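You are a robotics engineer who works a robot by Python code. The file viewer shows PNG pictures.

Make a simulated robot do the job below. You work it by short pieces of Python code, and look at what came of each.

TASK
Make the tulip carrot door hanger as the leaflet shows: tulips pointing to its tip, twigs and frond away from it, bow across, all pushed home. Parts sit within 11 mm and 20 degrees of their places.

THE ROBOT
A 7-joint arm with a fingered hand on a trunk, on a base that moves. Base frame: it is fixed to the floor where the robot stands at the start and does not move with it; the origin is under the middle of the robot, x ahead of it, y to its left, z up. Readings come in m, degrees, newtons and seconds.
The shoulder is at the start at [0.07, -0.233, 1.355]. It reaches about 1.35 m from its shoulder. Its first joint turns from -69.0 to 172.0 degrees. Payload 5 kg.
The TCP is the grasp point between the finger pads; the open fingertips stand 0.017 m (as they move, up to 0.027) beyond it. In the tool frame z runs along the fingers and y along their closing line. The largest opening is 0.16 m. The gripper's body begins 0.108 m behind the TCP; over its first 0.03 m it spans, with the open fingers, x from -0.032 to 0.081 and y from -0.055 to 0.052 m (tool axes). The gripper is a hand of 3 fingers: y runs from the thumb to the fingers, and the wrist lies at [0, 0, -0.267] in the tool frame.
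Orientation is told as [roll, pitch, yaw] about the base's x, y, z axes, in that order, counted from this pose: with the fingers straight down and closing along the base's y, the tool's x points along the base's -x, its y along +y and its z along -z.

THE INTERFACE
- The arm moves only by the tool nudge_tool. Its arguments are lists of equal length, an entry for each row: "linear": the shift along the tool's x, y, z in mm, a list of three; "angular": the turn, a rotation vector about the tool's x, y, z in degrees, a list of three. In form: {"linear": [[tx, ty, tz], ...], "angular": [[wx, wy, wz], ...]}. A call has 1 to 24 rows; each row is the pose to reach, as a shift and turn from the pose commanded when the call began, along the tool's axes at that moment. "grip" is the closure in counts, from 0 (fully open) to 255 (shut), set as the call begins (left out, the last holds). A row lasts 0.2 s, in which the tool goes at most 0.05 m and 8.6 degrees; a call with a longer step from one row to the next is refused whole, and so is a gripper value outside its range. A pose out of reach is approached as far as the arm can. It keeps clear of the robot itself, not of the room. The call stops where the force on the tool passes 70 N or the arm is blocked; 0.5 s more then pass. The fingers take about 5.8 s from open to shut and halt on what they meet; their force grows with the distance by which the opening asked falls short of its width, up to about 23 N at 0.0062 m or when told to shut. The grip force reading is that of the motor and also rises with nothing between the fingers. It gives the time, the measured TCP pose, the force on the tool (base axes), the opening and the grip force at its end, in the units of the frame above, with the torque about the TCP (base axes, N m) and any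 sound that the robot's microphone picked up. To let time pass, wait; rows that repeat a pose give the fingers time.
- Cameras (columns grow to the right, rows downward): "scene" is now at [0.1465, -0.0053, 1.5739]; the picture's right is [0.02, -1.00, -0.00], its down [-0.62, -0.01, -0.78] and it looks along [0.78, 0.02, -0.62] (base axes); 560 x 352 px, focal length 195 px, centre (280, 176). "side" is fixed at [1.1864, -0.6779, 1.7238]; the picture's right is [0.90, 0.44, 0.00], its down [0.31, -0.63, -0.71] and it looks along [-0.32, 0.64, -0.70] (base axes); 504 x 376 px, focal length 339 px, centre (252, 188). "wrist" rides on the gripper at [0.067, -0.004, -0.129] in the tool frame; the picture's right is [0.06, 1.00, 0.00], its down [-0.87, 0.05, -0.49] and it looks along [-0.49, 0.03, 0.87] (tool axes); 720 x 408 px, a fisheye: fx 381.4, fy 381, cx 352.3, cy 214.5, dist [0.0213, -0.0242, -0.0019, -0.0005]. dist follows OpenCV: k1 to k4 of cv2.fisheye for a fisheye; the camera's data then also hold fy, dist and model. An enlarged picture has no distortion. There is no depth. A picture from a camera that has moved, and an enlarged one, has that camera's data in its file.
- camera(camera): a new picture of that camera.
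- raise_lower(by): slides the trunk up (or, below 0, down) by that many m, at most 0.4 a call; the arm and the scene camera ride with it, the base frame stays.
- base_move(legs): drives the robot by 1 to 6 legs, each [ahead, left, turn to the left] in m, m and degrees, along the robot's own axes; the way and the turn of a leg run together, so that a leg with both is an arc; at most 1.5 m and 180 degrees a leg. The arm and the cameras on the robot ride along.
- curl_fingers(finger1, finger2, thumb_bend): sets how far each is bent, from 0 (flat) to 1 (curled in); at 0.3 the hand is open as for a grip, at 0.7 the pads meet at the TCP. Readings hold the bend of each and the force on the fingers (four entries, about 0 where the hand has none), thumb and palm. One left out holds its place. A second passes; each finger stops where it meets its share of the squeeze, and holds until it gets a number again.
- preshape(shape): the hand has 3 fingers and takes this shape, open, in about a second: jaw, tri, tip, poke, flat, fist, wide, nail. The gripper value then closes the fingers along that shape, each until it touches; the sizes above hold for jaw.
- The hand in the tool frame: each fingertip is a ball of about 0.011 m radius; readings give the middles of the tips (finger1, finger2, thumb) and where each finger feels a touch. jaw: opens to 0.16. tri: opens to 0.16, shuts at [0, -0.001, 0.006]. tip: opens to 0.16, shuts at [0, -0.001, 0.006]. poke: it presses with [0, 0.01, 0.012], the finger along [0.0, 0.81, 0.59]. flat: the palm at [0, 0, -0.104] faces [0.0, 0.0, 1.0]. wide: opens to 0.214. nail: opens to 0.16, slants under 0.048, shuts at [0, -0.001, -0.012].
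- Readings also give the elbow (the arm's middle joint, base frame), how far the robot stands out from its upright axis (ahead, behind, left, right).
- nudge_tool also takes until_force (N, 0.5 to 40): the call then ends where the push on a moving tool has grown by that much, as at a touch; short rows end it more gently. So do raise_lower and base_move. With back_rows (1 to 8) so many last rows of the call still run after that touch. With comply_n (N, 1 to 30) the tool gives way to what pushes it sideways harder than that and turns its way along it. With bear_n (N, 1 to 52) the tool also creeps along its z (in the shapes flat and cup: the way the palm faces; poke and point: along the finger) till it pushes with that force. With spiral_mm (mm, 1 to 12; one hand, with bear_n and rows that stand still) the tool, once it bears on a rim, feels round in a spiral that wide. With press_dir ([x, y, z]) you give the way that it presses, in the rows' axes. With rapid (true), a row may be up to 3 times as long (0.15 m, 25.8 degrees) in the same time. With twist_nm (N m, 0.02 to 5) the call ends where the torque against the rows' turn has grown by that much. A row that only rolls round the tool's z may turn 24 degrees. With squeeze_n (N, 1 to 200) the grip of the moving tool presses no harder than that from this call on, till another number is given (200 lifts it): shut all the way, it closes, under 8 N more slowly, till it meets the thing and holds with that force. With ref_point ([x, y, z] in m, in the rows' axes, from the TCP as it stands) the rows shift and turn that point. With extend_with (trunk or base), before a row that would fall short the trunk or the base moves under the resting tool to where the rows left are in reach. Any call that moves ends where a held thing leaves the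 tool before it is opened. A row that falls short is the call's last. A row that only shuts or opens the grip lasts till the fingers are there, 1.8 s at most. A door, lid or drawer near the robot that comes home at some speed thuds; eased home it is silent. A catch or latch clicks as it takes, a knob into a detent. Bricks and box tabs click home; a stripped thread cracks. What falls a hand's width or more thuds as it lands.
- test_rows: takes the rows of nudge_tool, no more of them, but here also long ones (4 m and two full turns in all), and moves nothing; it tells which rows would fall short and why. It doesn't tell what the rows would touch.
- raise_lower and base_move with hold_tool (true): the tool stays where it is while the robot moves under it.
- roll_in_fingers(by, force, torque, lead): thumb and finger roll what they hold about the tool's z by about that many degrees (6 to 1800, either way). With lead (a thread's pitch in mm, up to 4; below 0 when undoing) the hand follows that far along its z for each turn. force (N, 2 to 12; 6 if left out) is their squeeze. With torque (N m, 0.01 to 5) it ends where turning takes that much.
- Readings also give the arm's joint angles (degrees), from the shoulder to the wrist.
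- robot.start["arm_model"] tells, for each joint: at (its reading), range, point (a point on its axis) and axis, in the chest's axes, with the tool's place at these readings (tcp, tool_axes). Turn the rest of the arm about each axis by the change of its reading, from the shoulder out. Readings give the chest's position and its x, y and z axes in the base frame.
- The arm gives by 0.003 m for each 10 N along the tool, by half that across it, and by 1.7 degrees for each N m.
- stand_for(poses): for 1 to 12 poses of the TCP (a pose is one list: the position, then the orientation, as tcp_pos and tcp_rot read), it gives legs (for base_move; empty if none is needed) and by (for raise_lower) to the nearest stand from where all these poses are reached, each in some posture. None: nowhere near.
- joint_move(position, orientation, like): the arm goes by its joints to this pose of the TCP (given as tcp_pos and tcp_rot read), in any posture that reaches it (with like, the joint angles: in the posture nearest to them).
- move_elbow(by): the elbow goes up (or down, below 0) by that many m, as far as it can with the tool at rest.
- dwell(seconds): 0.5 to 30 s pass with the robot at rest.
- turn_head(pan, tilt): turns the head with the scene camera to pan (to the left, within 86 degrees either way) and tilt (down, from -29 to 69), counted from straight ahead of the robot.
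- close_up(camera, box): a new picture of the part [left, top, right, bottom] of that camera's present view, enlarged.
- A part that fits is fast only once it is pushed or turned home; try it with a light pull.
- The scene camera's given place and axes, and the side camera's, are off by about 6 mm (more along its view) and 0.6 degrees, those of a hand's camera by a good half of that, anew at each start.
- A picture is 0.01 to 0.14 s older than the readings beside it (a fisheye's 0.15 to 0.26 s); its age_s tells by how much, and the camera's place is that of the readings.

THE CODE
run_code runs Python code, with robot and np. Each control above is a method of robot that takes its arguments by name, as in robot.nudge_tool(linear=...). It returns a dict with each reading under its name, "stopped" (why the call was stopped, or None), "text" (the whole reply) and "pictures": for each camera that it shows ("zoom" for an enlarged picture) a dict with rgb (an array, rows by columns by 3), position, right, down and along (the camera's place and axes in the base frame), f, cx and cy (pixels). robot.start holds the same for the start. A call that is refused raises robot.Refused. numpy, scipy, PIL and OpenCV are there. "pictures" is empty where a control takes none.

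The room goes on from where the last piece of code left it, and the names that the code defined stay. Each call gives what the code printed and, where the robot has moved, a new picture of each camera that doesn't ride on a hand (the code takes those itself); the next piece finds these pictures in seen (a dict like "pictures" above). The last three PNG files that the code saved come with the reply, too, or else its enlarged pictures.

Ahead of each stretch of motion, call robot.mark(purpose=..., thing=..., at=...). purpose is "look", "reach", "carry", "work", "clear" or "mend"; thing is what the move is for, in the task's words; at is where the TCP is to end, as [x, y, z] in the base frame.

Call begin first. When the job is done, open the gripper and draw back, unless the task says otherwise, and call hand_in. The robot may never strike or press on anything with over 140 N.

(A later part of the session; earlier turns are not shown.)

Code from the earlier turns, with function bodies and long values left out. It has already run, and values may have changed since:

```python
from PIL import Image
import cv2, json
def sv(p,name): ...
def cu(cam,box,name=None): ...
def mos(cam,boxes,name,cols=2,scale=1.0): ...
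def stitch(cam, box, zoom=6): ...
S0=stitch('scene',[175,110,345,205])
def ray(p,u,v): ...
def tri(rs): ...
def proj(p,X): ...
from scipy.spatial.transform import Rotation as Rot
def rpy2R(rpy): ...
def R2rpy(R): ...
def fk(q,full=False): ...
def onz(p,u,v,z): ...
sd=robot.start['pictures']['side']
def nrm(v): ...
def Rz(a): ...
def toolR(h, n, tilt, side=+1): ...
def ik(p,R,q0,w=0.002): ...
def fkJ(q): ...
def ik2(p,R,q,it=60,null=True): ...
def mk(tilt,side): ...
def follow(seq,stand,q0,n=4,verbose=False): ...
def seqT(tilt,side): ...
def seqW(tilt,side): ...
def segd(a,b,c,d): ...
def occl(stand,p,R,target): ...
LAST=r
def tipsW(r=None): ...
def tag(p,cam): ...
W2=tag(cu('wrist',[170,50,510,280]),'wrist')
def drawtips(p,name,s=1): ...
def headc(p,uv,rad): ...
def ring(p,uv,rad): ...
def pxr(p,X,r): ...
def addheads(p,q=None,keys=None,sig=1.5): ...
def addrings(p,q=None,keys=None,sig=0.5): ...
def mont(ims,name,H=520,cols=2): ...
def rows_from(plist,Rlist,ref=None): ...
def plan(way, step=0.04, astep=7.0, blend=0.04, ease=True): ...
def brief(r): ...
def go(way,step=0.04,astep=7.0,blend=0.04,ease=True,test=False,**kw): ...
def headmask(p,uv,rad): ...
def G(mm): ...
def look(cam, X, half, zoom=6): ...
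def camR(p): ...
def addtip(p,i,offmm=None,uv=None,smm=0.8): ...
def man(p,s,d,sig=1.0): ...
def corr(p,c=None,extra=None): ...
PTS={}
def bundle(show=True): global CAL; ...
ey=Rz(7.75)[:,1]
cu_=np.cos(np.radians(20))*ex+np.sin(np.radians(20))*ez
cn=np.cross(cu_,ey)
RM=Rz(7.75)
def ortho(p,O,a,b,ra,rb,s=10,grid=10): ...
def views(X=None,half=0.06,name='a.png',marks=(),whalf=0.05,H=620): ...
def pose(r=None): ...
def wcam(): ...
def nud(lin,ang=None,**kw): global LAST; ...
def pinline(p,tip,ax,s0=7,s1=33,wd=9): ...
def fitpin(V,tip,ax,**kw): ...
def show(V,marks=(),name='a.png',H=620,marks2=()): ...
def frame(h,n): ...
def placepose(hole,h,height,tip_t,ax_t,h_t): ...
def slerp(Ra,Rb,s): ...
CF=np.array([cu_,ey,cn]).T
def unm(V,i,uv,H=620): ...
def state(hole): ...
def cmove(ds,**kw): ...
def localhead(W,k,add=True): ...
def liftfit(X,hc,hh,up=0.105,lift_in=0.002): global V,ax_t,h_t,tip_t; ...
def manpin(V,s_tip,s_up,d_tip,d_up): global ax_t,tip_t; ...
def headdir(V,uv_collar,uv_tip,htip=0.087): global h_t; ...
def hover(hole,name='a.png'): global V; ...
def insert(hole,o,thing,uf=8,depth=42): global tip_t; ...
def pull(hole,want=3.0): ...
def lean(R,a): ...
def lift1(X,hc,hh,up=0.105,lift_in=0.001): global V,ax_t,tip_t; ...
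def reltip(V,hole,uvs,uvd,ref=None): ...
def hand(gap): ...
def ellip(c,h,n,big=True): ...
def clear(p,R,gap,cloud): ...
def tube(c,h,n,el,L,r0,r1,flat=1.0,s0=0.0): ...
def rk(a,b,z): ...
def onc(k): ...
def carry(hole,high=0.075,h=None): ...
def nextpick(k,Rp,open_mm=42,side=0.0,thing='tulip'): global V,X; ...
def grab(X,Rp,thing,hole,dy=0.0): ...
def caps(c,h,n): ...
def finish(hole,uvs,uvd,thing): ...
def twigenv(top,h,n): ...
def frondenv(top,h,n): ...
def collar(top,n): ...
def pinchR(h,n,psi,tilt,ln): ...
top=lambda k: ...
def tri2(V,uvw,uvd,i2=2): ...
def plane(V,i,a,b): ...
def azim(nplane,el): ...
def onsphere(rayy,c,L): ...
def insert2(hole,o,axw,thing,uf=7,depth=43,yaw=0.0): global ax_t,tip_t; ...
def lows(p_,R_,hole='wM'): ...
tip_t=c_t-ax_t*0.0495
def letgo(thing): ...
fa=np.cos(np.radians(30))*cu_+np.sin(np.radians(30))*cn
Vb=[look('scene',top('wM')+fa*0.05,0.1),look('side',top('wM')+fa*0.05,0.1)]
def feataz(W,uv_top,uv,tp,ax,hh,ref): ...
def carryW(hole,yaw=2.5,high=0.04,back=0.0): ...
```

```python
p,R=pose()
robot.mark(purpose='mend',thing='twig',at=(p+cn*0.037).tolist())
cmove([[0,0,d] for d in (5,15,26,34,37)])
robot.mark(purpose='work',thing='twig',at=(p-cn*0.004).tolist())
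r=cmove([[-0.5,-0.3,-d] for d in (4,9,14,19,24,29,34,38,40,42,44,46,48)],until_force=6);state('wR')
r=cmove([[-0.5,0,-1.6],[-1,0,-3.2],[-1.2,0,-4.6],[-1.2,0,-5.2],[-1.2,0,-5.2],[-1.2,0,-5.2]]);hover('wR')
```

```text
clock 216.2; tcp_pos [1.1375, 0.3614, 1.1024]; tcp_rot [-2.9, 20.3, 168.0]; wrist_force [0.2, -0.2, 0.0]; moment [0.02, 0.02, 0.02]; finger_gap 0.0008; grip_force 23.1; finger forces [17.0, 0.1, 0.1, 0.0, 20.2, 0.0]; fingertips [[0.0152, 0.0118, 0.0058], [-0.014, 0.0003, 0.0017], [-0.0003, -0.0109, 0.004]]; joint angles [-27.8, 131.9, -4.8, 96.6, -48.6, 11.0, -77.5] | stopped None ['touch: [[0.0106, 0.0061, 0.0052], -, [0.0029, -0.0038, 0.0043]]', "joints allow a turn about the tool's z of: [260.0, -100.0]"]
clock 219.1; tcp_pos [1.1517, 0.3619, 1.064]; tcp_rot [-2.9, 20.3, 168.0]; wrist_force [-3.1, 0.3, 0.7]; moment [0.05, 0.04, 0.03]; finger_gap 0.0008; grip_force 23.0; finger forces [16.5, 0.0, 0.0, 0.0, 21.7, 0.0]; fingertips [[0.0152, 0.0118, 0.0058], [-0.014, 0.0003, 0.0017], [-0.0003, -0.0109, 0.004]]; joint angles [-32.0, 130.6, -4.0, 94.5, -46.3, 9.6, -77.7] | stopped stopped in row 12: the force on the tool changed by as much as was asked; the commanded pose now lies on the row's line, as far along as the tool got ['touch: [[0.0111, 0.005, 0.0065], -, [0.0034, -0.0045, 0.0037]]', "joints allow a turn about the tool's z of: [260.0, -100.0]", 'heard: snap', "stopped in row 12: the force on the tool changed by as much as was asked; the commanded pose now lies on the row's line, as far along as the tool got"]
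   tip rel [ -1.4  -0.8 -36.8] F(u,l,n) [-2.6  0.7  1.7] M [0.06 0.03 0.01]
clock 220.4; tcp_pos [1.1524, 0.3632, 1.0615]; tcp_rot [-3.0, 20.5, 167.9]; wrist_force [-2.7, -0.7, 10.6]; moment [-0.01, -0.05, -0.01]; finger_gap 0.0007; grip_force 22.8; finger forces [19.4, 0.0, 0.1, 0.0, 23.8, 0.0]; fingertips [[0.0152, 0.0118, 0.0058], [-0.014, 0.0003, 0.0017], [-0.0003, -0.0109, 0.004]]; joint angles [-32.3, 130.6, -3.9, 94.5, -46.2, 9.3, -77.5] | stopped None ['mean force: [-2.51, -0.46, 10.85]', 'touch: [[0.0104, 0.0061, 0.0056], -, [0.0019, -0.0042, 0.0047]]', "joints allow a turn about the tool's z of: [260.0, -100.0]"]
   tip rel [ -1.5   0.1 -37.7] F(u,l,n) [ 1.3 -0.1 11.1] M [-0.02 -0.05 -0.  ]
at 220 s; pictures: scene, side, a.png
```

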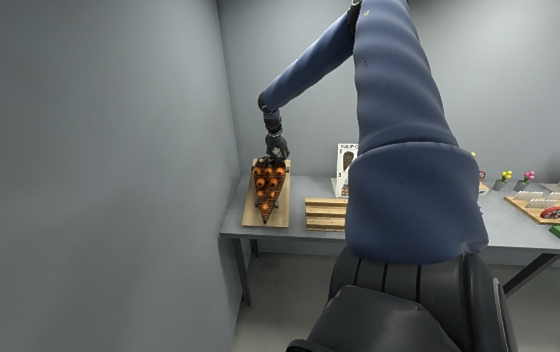

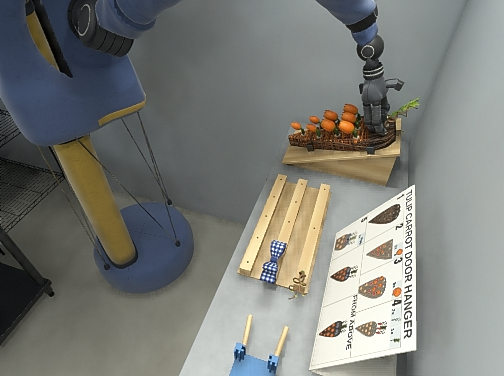

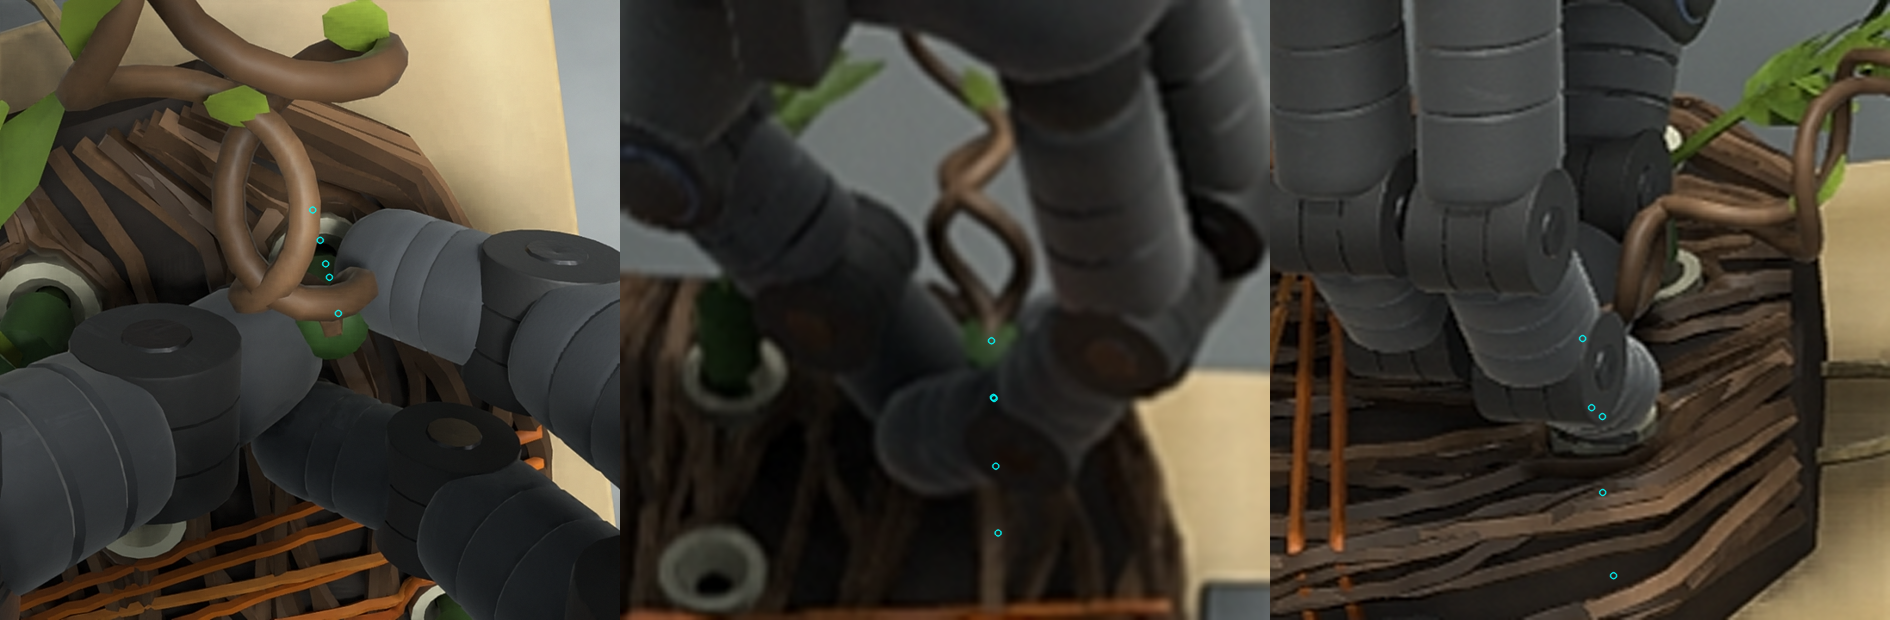

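```python
def Fn(): return (CF.T@(np.array(LAST['mean force'])*0.65+np.array(LAST['wrist_force'])*0.35))[2]
r=cmove([[0.4,0,2.5],[0.8,0,5],[1.0,0,6.5],[1.0,0,7.4],[1.0,0,7.4],[1.0,0,7.4]]);state('wR')
for i in range(7):
    if 'pop' in r['text'] or Fn()<-4.6: break
    r=cmove([[0,0,0.5]]*3);state('wR');print('   >>>',round(Fn(),2))
```

```text
clock 221.7; tcp_pos [1.1521, 0.3634, 1.0645]; tcp_rot [-2.8, 20.3, 168.0]; wrist_force [-0.5, 0.8, 0.5]; moment [0.0, 0.01, 0.01]; finger_gap 0.0007; grip_force 22.2; finger forces [17.4, 0.0, 0.0, 0.0, 21.0, 0.1]; fingertips [[0.0152, 0.0118, 0.0058], [-0.0147, -0.0011, 0.002], [-0.0003, -0.0109, 0.004]]; joint angles [-31.8, 130.8, -4.0, 94.7, -46.5, 9.6, -77.6] | stopped None ['mean force: [-0.2, -0.02, -0.02]', 'touch: [[0.0115, 0.0067, 0.0063], -, [0.0028, -0.004, 0.0039]]', "joints allow a turn about the tool's z of: [260.0, -100.0]", 'heard: pop']
   tip rel [ -0.9   0.4 -35.8] F(u,l,n) [-0.2  0.   0. ] M [0.   0.01 0.01]
at 222 s; pictures: scene, side
```

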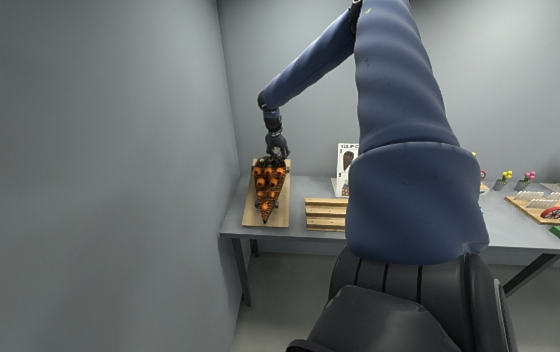

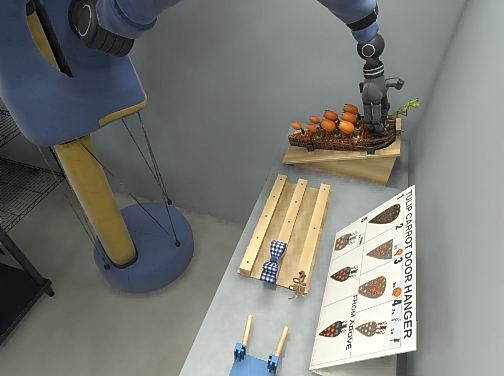

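```python
p,R=pose()
robot.mark(purpose='mend',thing='twig',at=(p+cn*0.039).tolist())
cmove([[0,0,d] for d in (5,15,27,36,39)])
hover('wR','b.png')
robot.mark(purpose='work',thing='twig',at=(p-cn*0.002).tolist())
r=cmove([[0,0,-d] for d in (4,9,14,19,24,29,34,37,39,41,43,45,47)],until_force=7);hover('wR')
```

```text
clock 223.2; tcp_pos [1.1382, 0.3616, 1.1019]; tcp_rot [-2.8, 20.3, 168.0]; wrist_force [0.0, -1.1, -0.8]; moment [0.01, 0.02, 0.0]; finger_gap 0.0007; grip_force 23.2; finger forces [17.5, 0.0, 0.0, 0.1, 20.8, 0.1]; fingertips [[0.0152, 0.0118, 0.0058], [-0.0147, -0.0011, 0.002], [-0.0003, -0.0109, 0.004]]; joint angles [-27.7, 131.9, -4.9, 96.7, -48.5, 11.0, -77.4] | stopped None ['touch: [[0.0106, 0.0057, 0.0063], -, [0.0032, -0.0033, 0.0041]]', "joints allow a turn about the tool's z of: [260.0, -100.0]"]
   tip rel [-1.3  0.1  3.9] F(u,l,n) [-0.4 -1.1 -0.7] M [ 0.01  0.02 -0.  ]
clock 226.2; tcp_pos [1.152, 0.362, 1.063]; tcp_rot [-2.9, 20.3, 167.9]; wrist_force [-3.4, -1.2, 2.4]; moment [0.01, -0.01, -0.03]; finger_gap 0.0008; grip_force 22.8; finger forces [17.6, 0.0, 0.0, 0.1, 21.4, 0.0]; fingertips [[0.0152, 0.0118, 0.0058], [-0.0147, -0.0011, 0.002], [-0.0003, -0.0109, 0.004]]; joint angles [-32.1, 130.7, -4.0, 94.5, -46.3, 9.6, -77.5] | stopped stopped in row 13: the force on the tool changed by as much as was asked; the commanded pose now lies on the row's line, as far along as the tool got ['touch: [[0.0116, 0.0065, 0.0066], -, [0.0022, -0.004, 0.0036]]', "joints allow a turn about the tool's z of: [260.0, -100.0]", 'heard: snap', "stopped in row 13: the force on the tool changed by as much as was asked; the commanded pose now lies on the row's line, as far along as the tool got"]
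   tip rel [ -1.   -0.4 -37.6] F(u,l,n) [-2.5 -0.7  3.5] M [-0.   -0.01 -0.03]
at 226 s; pictures: scene, side, b.png, a.png
```

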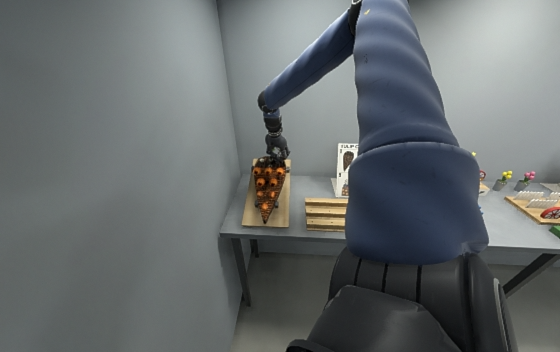

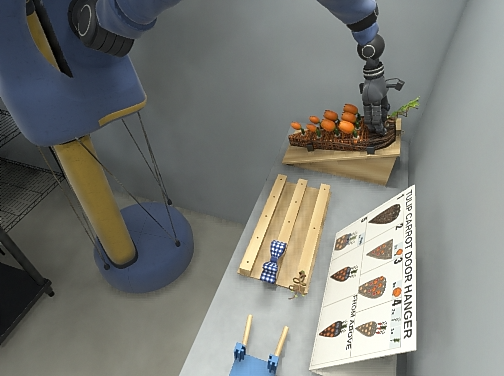

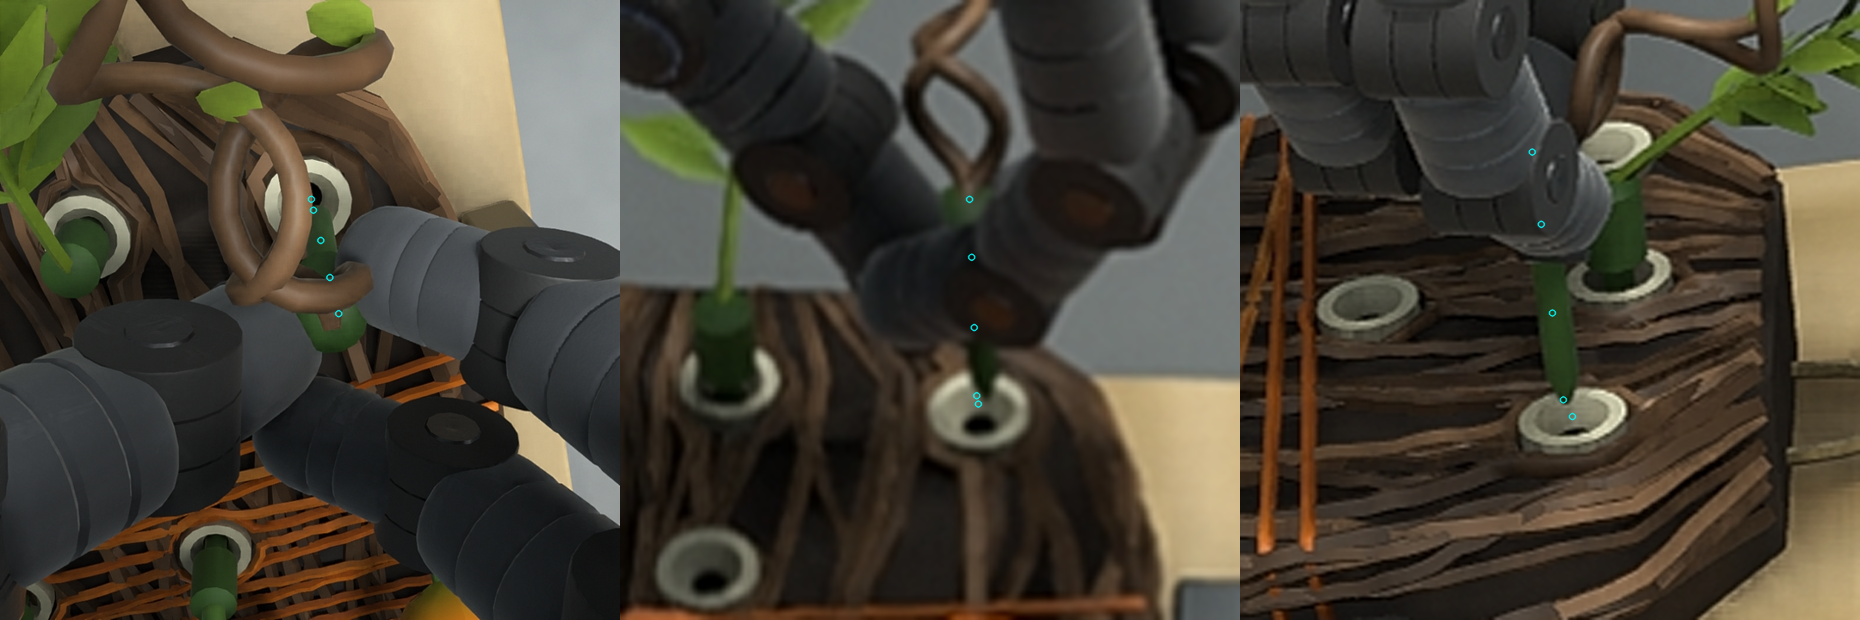

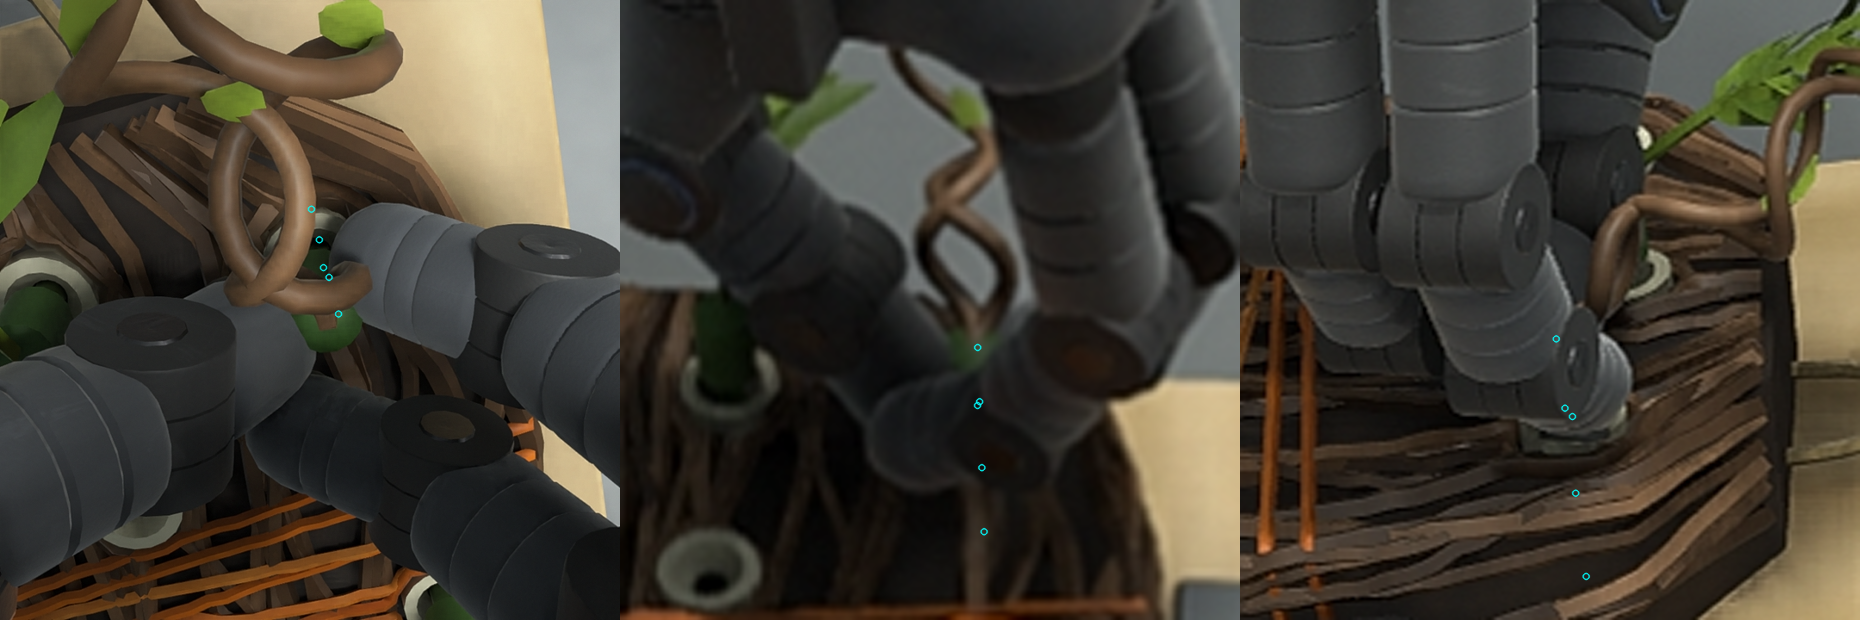

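```python
def gentle(hole,first):
    r=cmove([[0,0,first/2],[0,0,first],[0,0,first],[0,0,first],[0,0,first]]);state(hole);print('   >>>',round(Fn(),2))
    for i in range(5):
        if 'pop' in r['text'] or Fn()<-0.9: break
        d=float(np.clip((Fn()+1.5)/2.5,0.35,0.8))
        r=cmove([[0,0,d]]*4);state(hole);print('   >>>',round(Fn(),2))
    return 'pop' not in r['text']
print(gentle('wR',2.2))
```

```text
clock 227.3; tcp_pos [1.153, 0.3629, 1.0649]; tcp_rot [-2.9, 20.3, 168.0]; wrist_force [-0.2, 1.3, 0.6]; moment [0.06, 0.0, 0.05]; finger_gap 0.0006; grip_force 23.2; finger forces [17.4, 0.0, 0.2, 0.1, 21.4, 0.0]; fingertips [[0.0152, 0.0118, 0.0058], [-0.0147, -0.0011, 0.002], [-0.0003, -0.0109, 0.004]]; joint angles [-31.8, 130.7, -4.2, 94.7, -46.3, 9.6, -77.6] | stopped None ['mean force: [0.32, 0.71, 0.46]', 'touch: [[0.011, 0.0061, 0.0067], -, [0.0034, -0.0037, 0.005]]', "joints allow a turn about the tool's z of: [260.0, -100.0]", 'heard: pop']
   tip rel [ -1.2  -0.5 -36.2] F(u,l,n) [0.5 0.7 0.3] M [ 0.07 -0.01  0.03]
   >>> 0.39
False
at 227 s; pictures: scene, side
```

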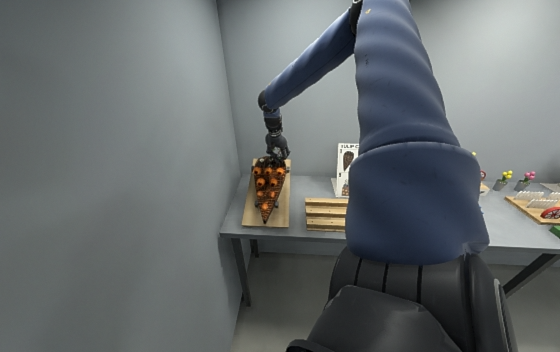

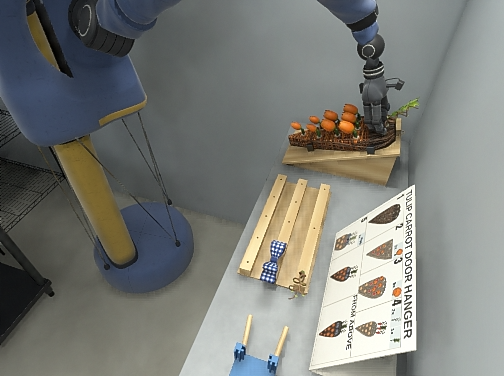

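```python
ta=np.cos(np.radians(28))*cu_+np.sin(np.radians(28))*cn
Vc=[look('side',top('wM')+fa*0.05,0.1),Vb[1]];show(Vc,[top(k)+ta*s for s in (0,.03,.06,.09,.12) for k in ('wM','wR')],'a.png',H=900)
w=wcam();Image.fromarray(cv2.resize(w['rgb'],None,fx=2,fy=2,interpolation=cv2.INTER_CUBIC)).save('b.png')
Sx=look('scene',top('wM')+fa*0.05,0.1);show([Sx,Vb[0]],[top(k)+ta*s for s in (0,.03,.06,.09,.12) for k in ('wM','wR')],'c.png',H=800)
```

```text
at 227 s; pictures: a.png, b.png, c.png
```

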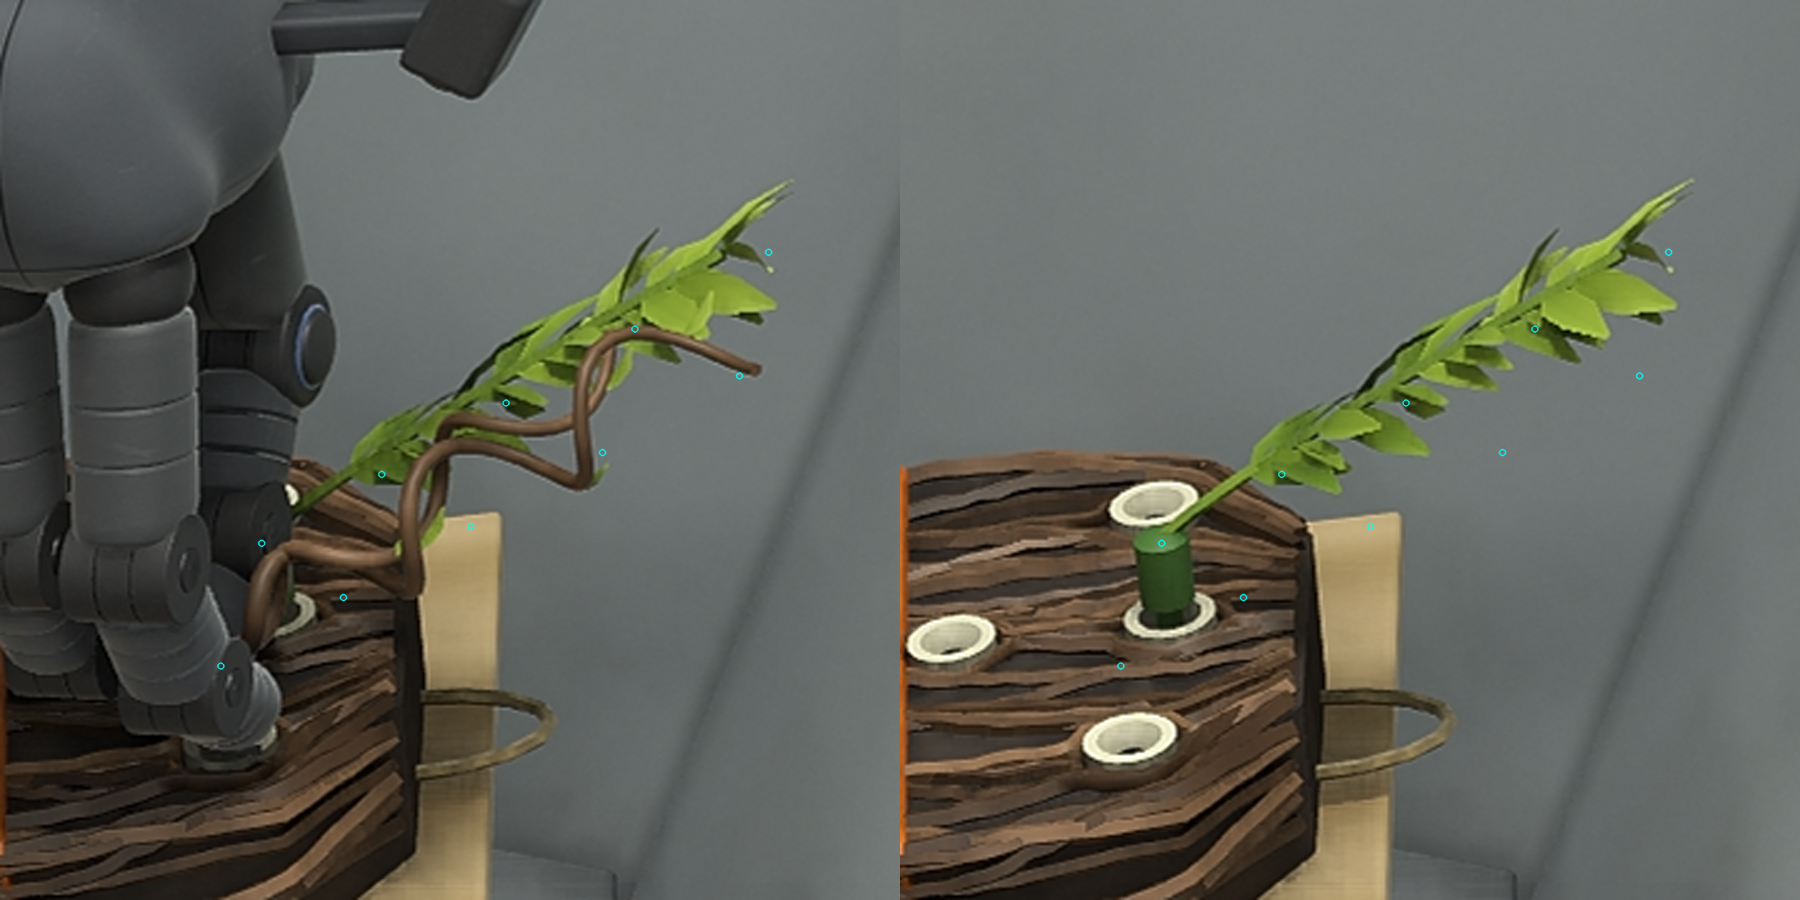

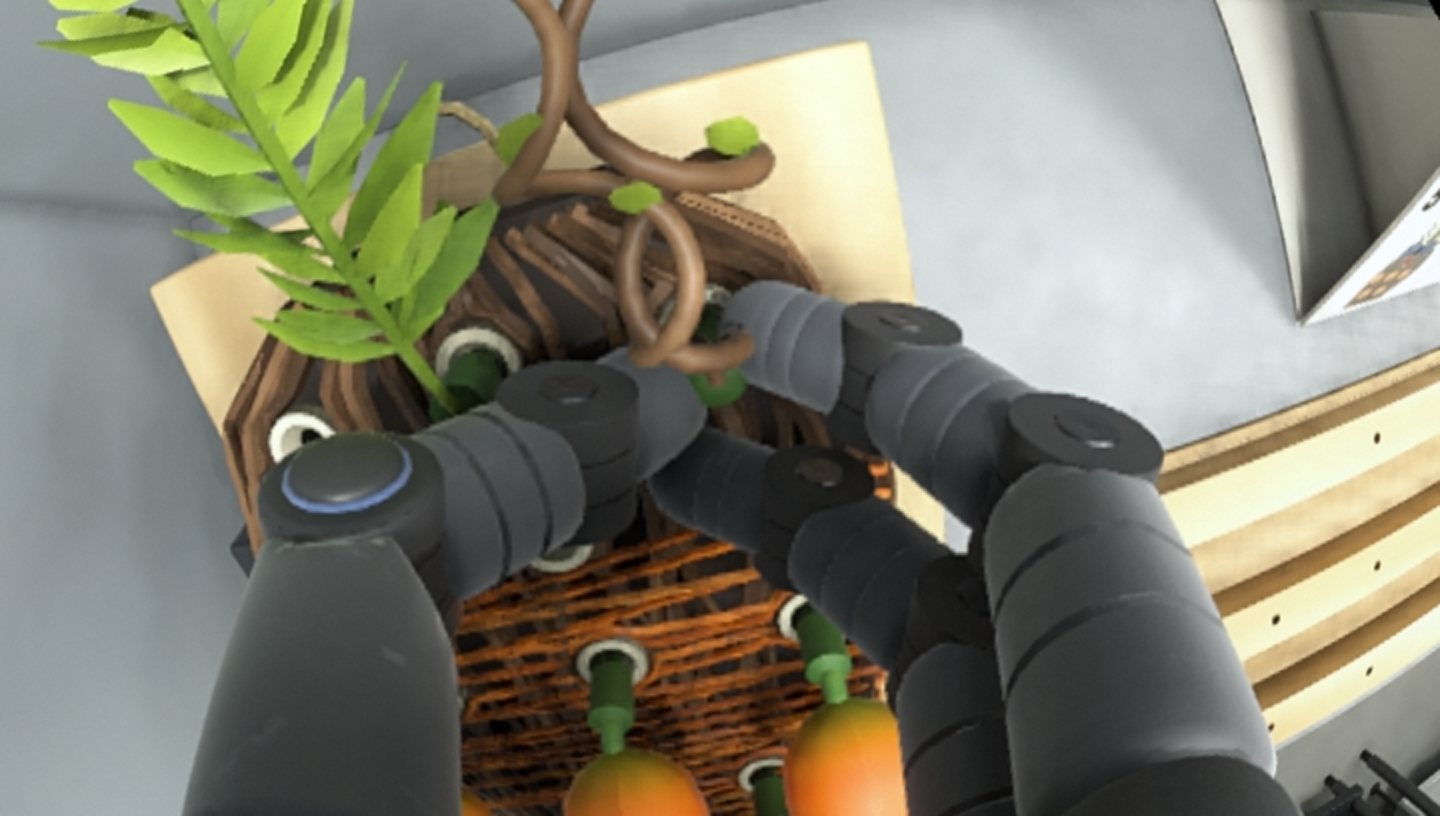

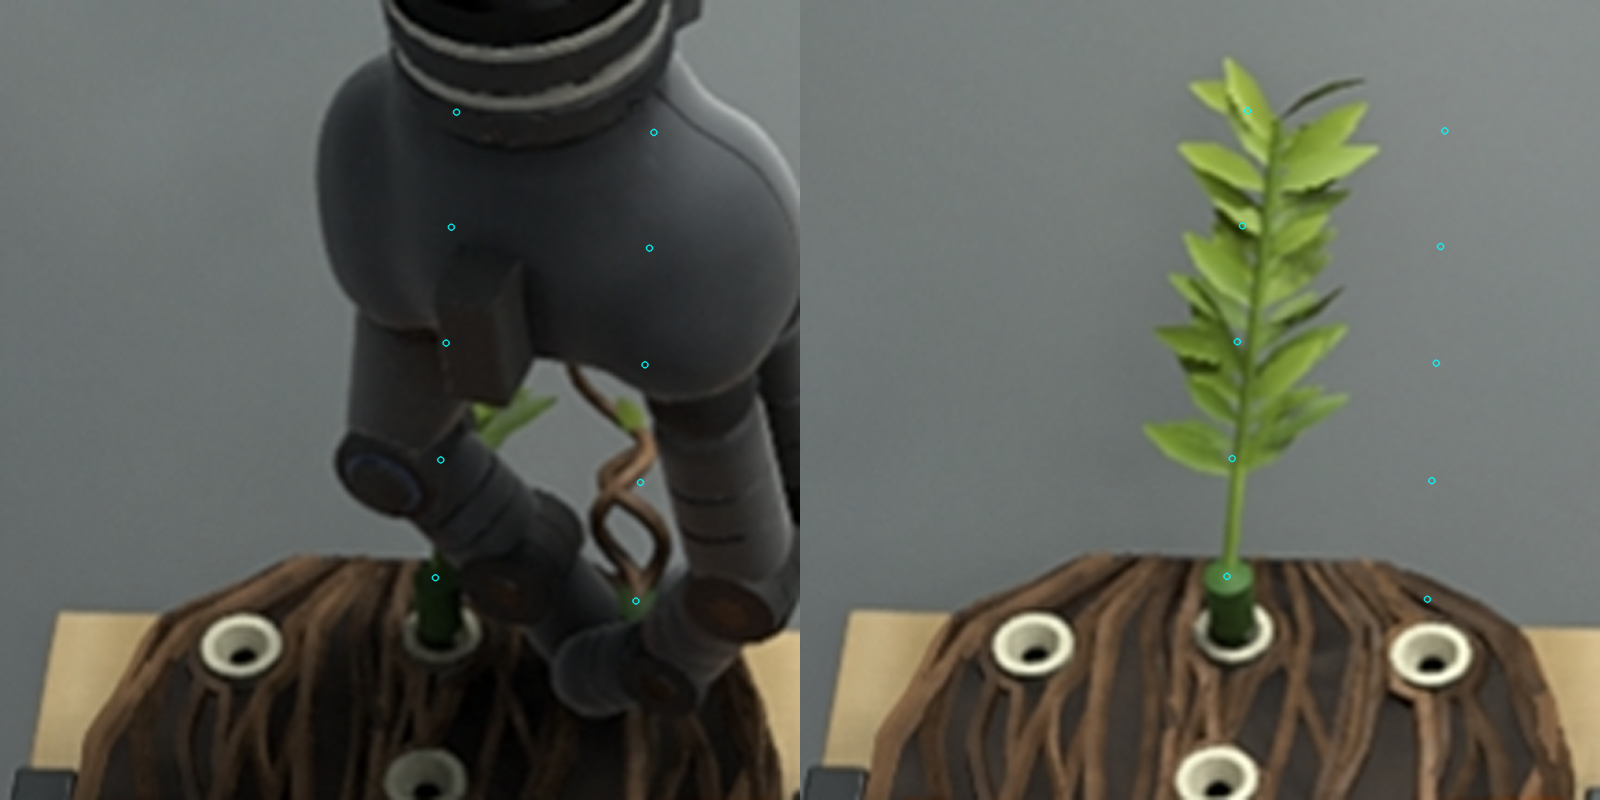

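```python
A_=rk(1127,-123,866);B_=tri([ray(corr(S0),603,32),ray(corr(dict(sd,cam='side')),415,185)])[0];print(RM.T@B_)
upv=B_-PTS['lfBL'];upv-=ey*(upv@ey);upv=nrm(upv)
DL=tag(stitch('side',[300,180,425,376]),'side')
Image.fromarray(ortho(DL,PTS['lfBL'],-ey,upv,(120,420),(0,160),s=5,grid=50)).save('a.png')
Image.fromarray(np.hstack([ortho(W2,PTS['lfBL'],-ey,upv,(0,280),(0,160),s=5,grid=50)])).save('b.png')
Image.fromarray(ortho(DL,PTS['lfBL'],-ey,upv,(290,400),(50,140),s=12,grid=10)).save('c.png')
```

```text
[ 1.2801 -0.1246  1.1246]
at 227 s; pictures: a.png, b.png, c.png
```

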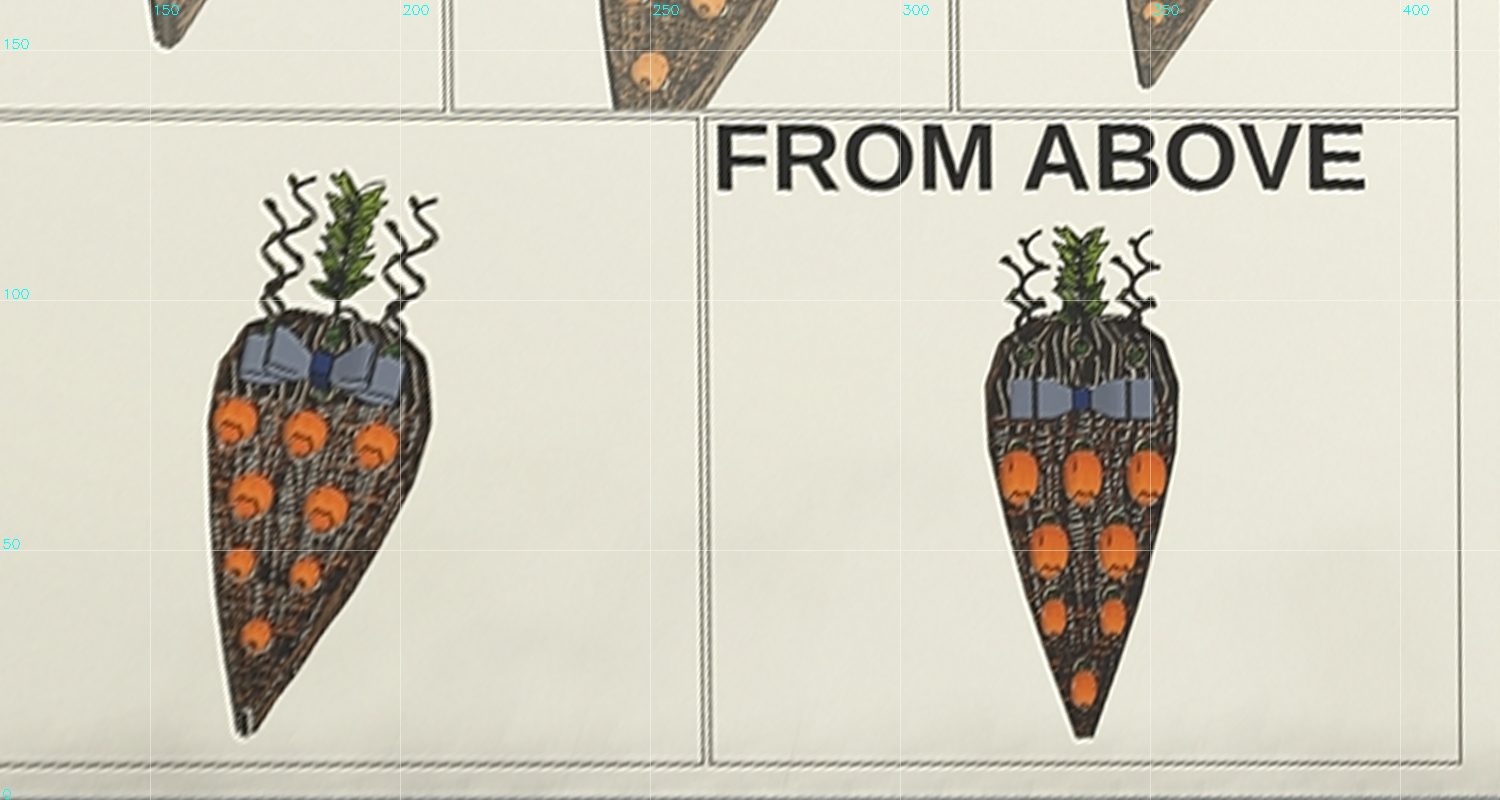

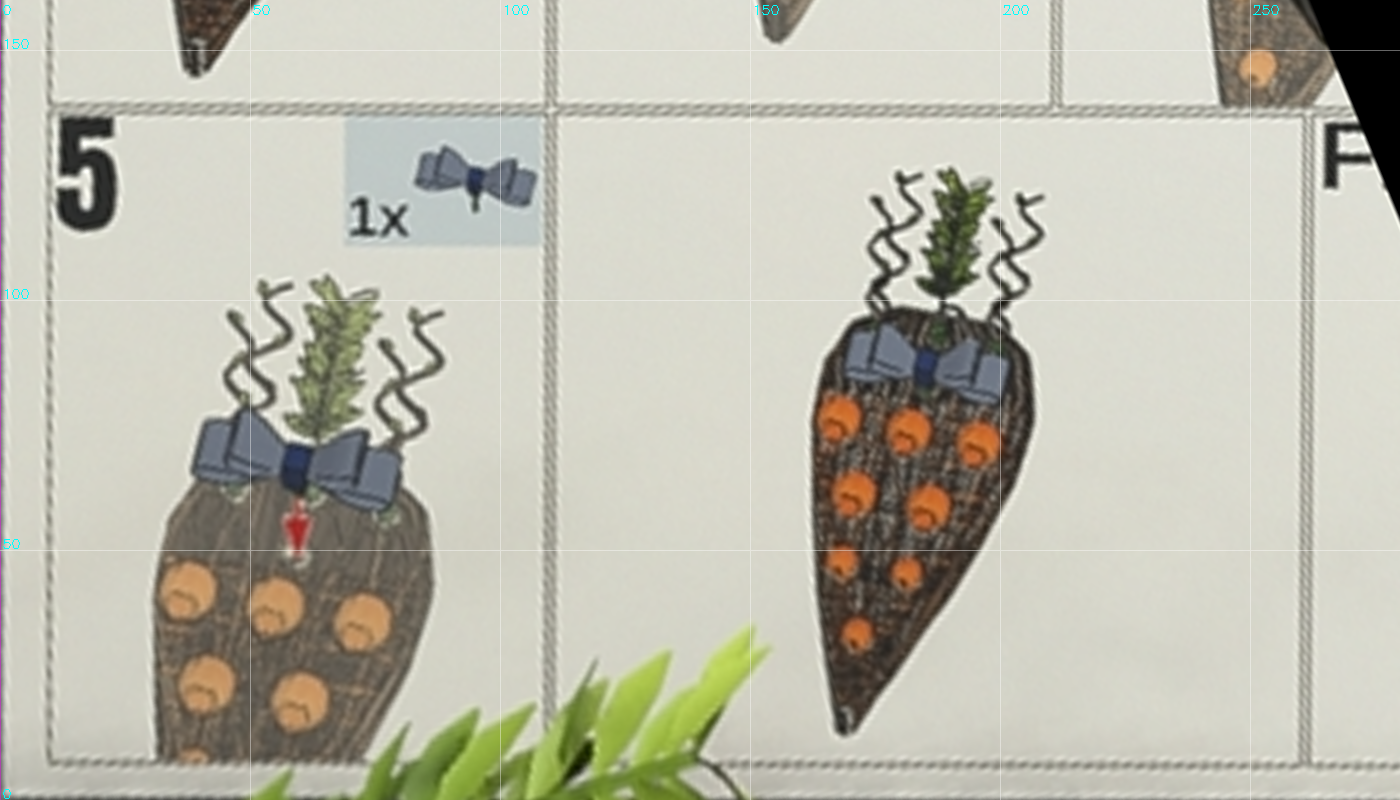

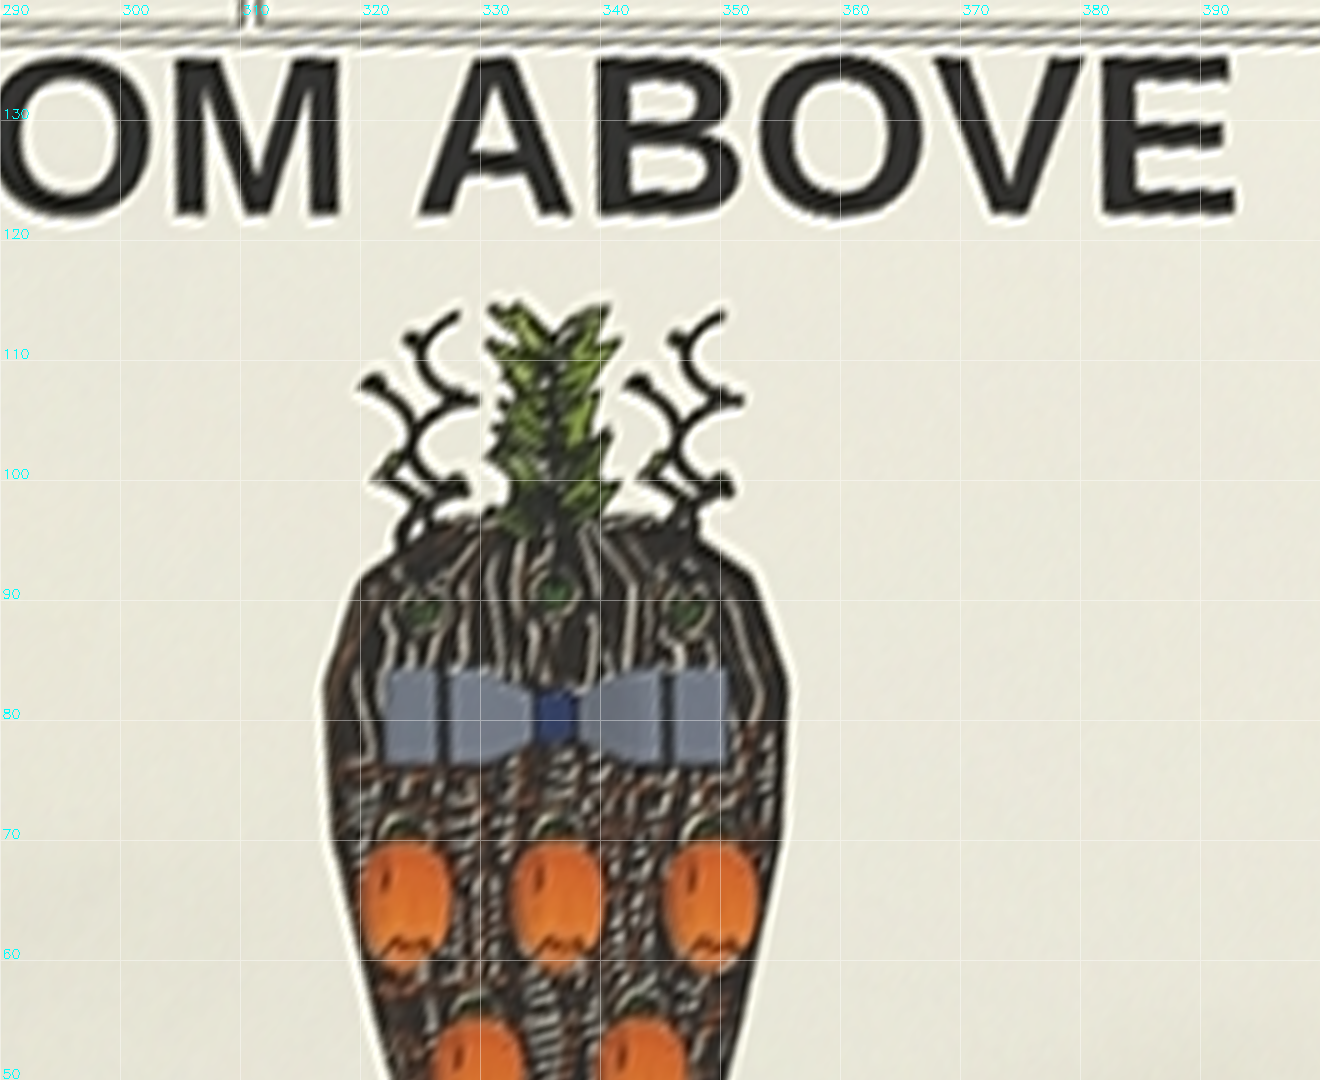

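```python
p,R=pose()
robot.mark(purpose='mend',thing='twig',at=(p+cn*0.04).tolist())
cmove([[0,0,d] for d in (5,15,27,37,41)])
robot.mark(purpose='work',thing='twig',at=(p-cn*0.002).tolist())
p,R=pose();tip=p+R@tip_t;Ps=[];Rs=[]
for i,d in enumerate((4,9,14,19,24,29,34,38,40,42,44,46,48,50)):
    Rk=Rot.from_rotvec(cn*np.radians(-2.0)*min(1,(i+1)/3)).as_matrix()@R;Ps.append(tip+CF@np.array([0,0,-d])/1000-Rk@tip_t);Rs.append(Rk)
r=nud(*rows_from(Ps,Rs),until_force=7);hover('wR')
```

```text
clock 228.6; tcp_pos [1.1374, 0.3605, 1.1026]; tcp_rot [-2.8, 20.1, 167.9]; wrist_force [-0.4, 0.8, -0.7]; moment [-0.01, 0.02, 0.0]; finger_gap 0.0006; grip_force 23.5; finger forces [17.6, 0.0, 0.0, 0.1, 20.8, 0.0]; fingertips [[0.0152, 0.0118, 0.0058], [-0.0147, -0.0011, 0.002], [-0.0003, -0.0109, 0.004]]; joint angles [-27.6, 132.0, -5.1, 96.8, -48.5, 11.1, -77.4] | stopped None ['touch: [[0.0111, 0.0062, 0.0064], -, [0.0031, -0.0042, 0.0036]]', "joints allow a turn about the tool's z of: [260.0, -100.0]"]
clock 231.8; tcp_pos [1.1513, 0.3636, 1.064]; tcp_rot [-3.2, 19.9, 166.2]; wrist_force [-0.1, 0.0, 1.4]; moment [0.01, -0.03, 0.01]; finger_gap 0.0007; grip_force 23.0; finger forces [17.7, 0.0, 0.0, 0.1, 21.1, 0.0]; fingertips [[0.0152, 0.0118, 0.0058], [-0.0147, -0.0011, 0.002], [-0.0003, -0.0109, 0.004]]; joint angles [-32.4, 130.7, -3.6, 94.2, -46.7, 10.1, -75.9] | stopped stopped in row 14: the force on the tool changed by as much as was asked; the commanded pose now lies on the row's line, as far along as the tool got ['touch: [[0.0114, 0.0061, 0.0062], -, [0.0032, -0.0041, 0.0044]]', "joints allow a turn about the tool's z of: [260.0, -110.0]", "stopped in row 14: the force on the tool changed by as much as was asked; the commanded pose now lies on the row's line, as far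 along as the tool got"]
   tip rel [ -1.5   0.1 -36.7] F(u,l,n) [0.4 0.  1.3] M [ 0.01 -0.03  0.01]
at 232 s; pictures: scene, side, a.png
```

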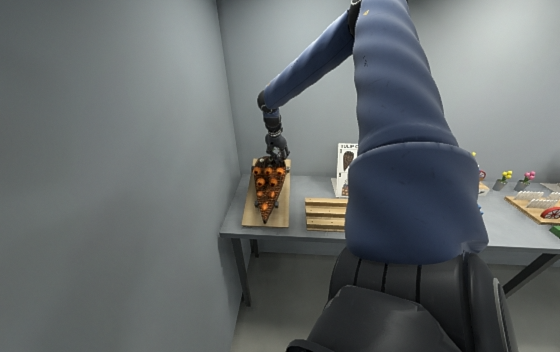

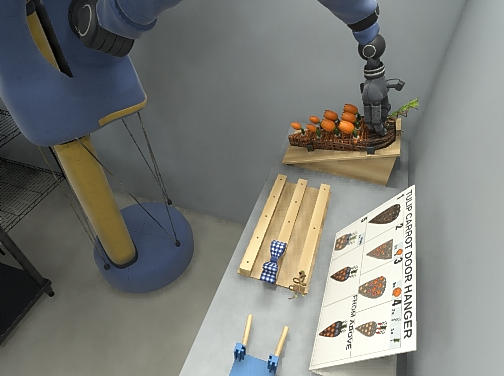

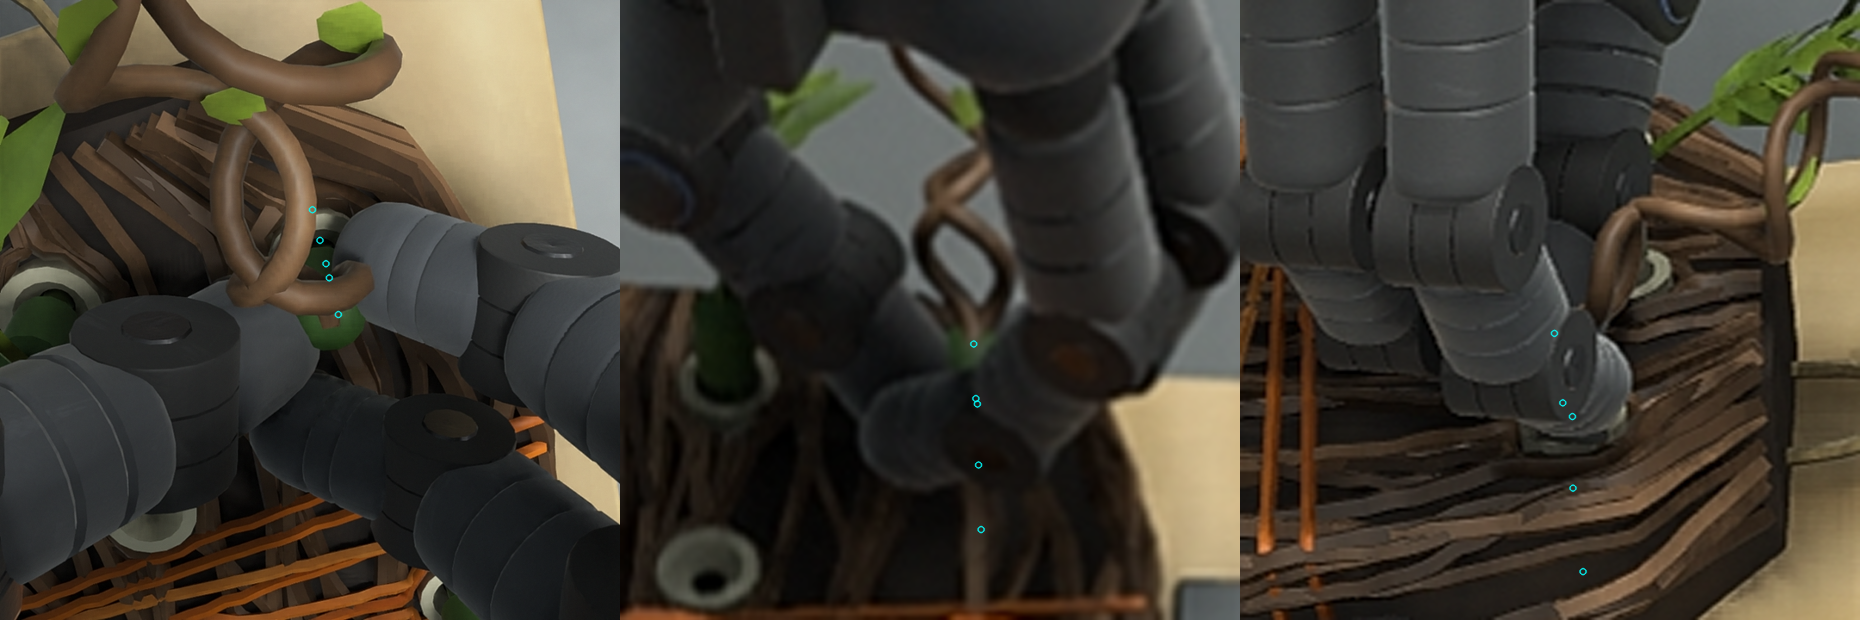

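```python
r=cmove([[0.3,0,-1.0],[0.5,0,-2.0],[0.5,0,-2.0],[0.5,0,-2.0],[0.5,0,-2.0]]);state('wR')
```

```text
clock 232.9; tcp_pos [1.1513, 0.3637, 1.0639]; tcp_rot [-3.2, 19.9, 166.2]; wrist_force [-3.3, 0.1, 5.0]; moment [0.02, -0.04, -0.02]; finger_gap 0.0007; grip_force 23.7; finger forces [18.1, 0.0, 0.1, 0.0, 22.3, 0.0]; fingertips [[0.0152, 0.0118, 0.0058], [-0.0147, -0.0011, 0.002], [-0.0003, -0.0109, 0.004]]; joint angles [-32.5, 130.7, -3.6, 94.0, -46.6, 10.1, -76.0] | stopped None ['mean force: [-2.85, -0.21, 4.85]', 'touch: [[0.0105, 0.0061, 0.0052], -, [0.0027, -0.0044, 0.0046]]', "joints allow a turn about the tool's z of: [260.0, -110.0]", 'heard: snap']
   tip rel [ -1.5   0.3 -36.8] F(u,l,n) [-1.   0.2  5.5] M [ 0.01 -0.04 -0.02]
at 233 s; pictures: scene, side
```

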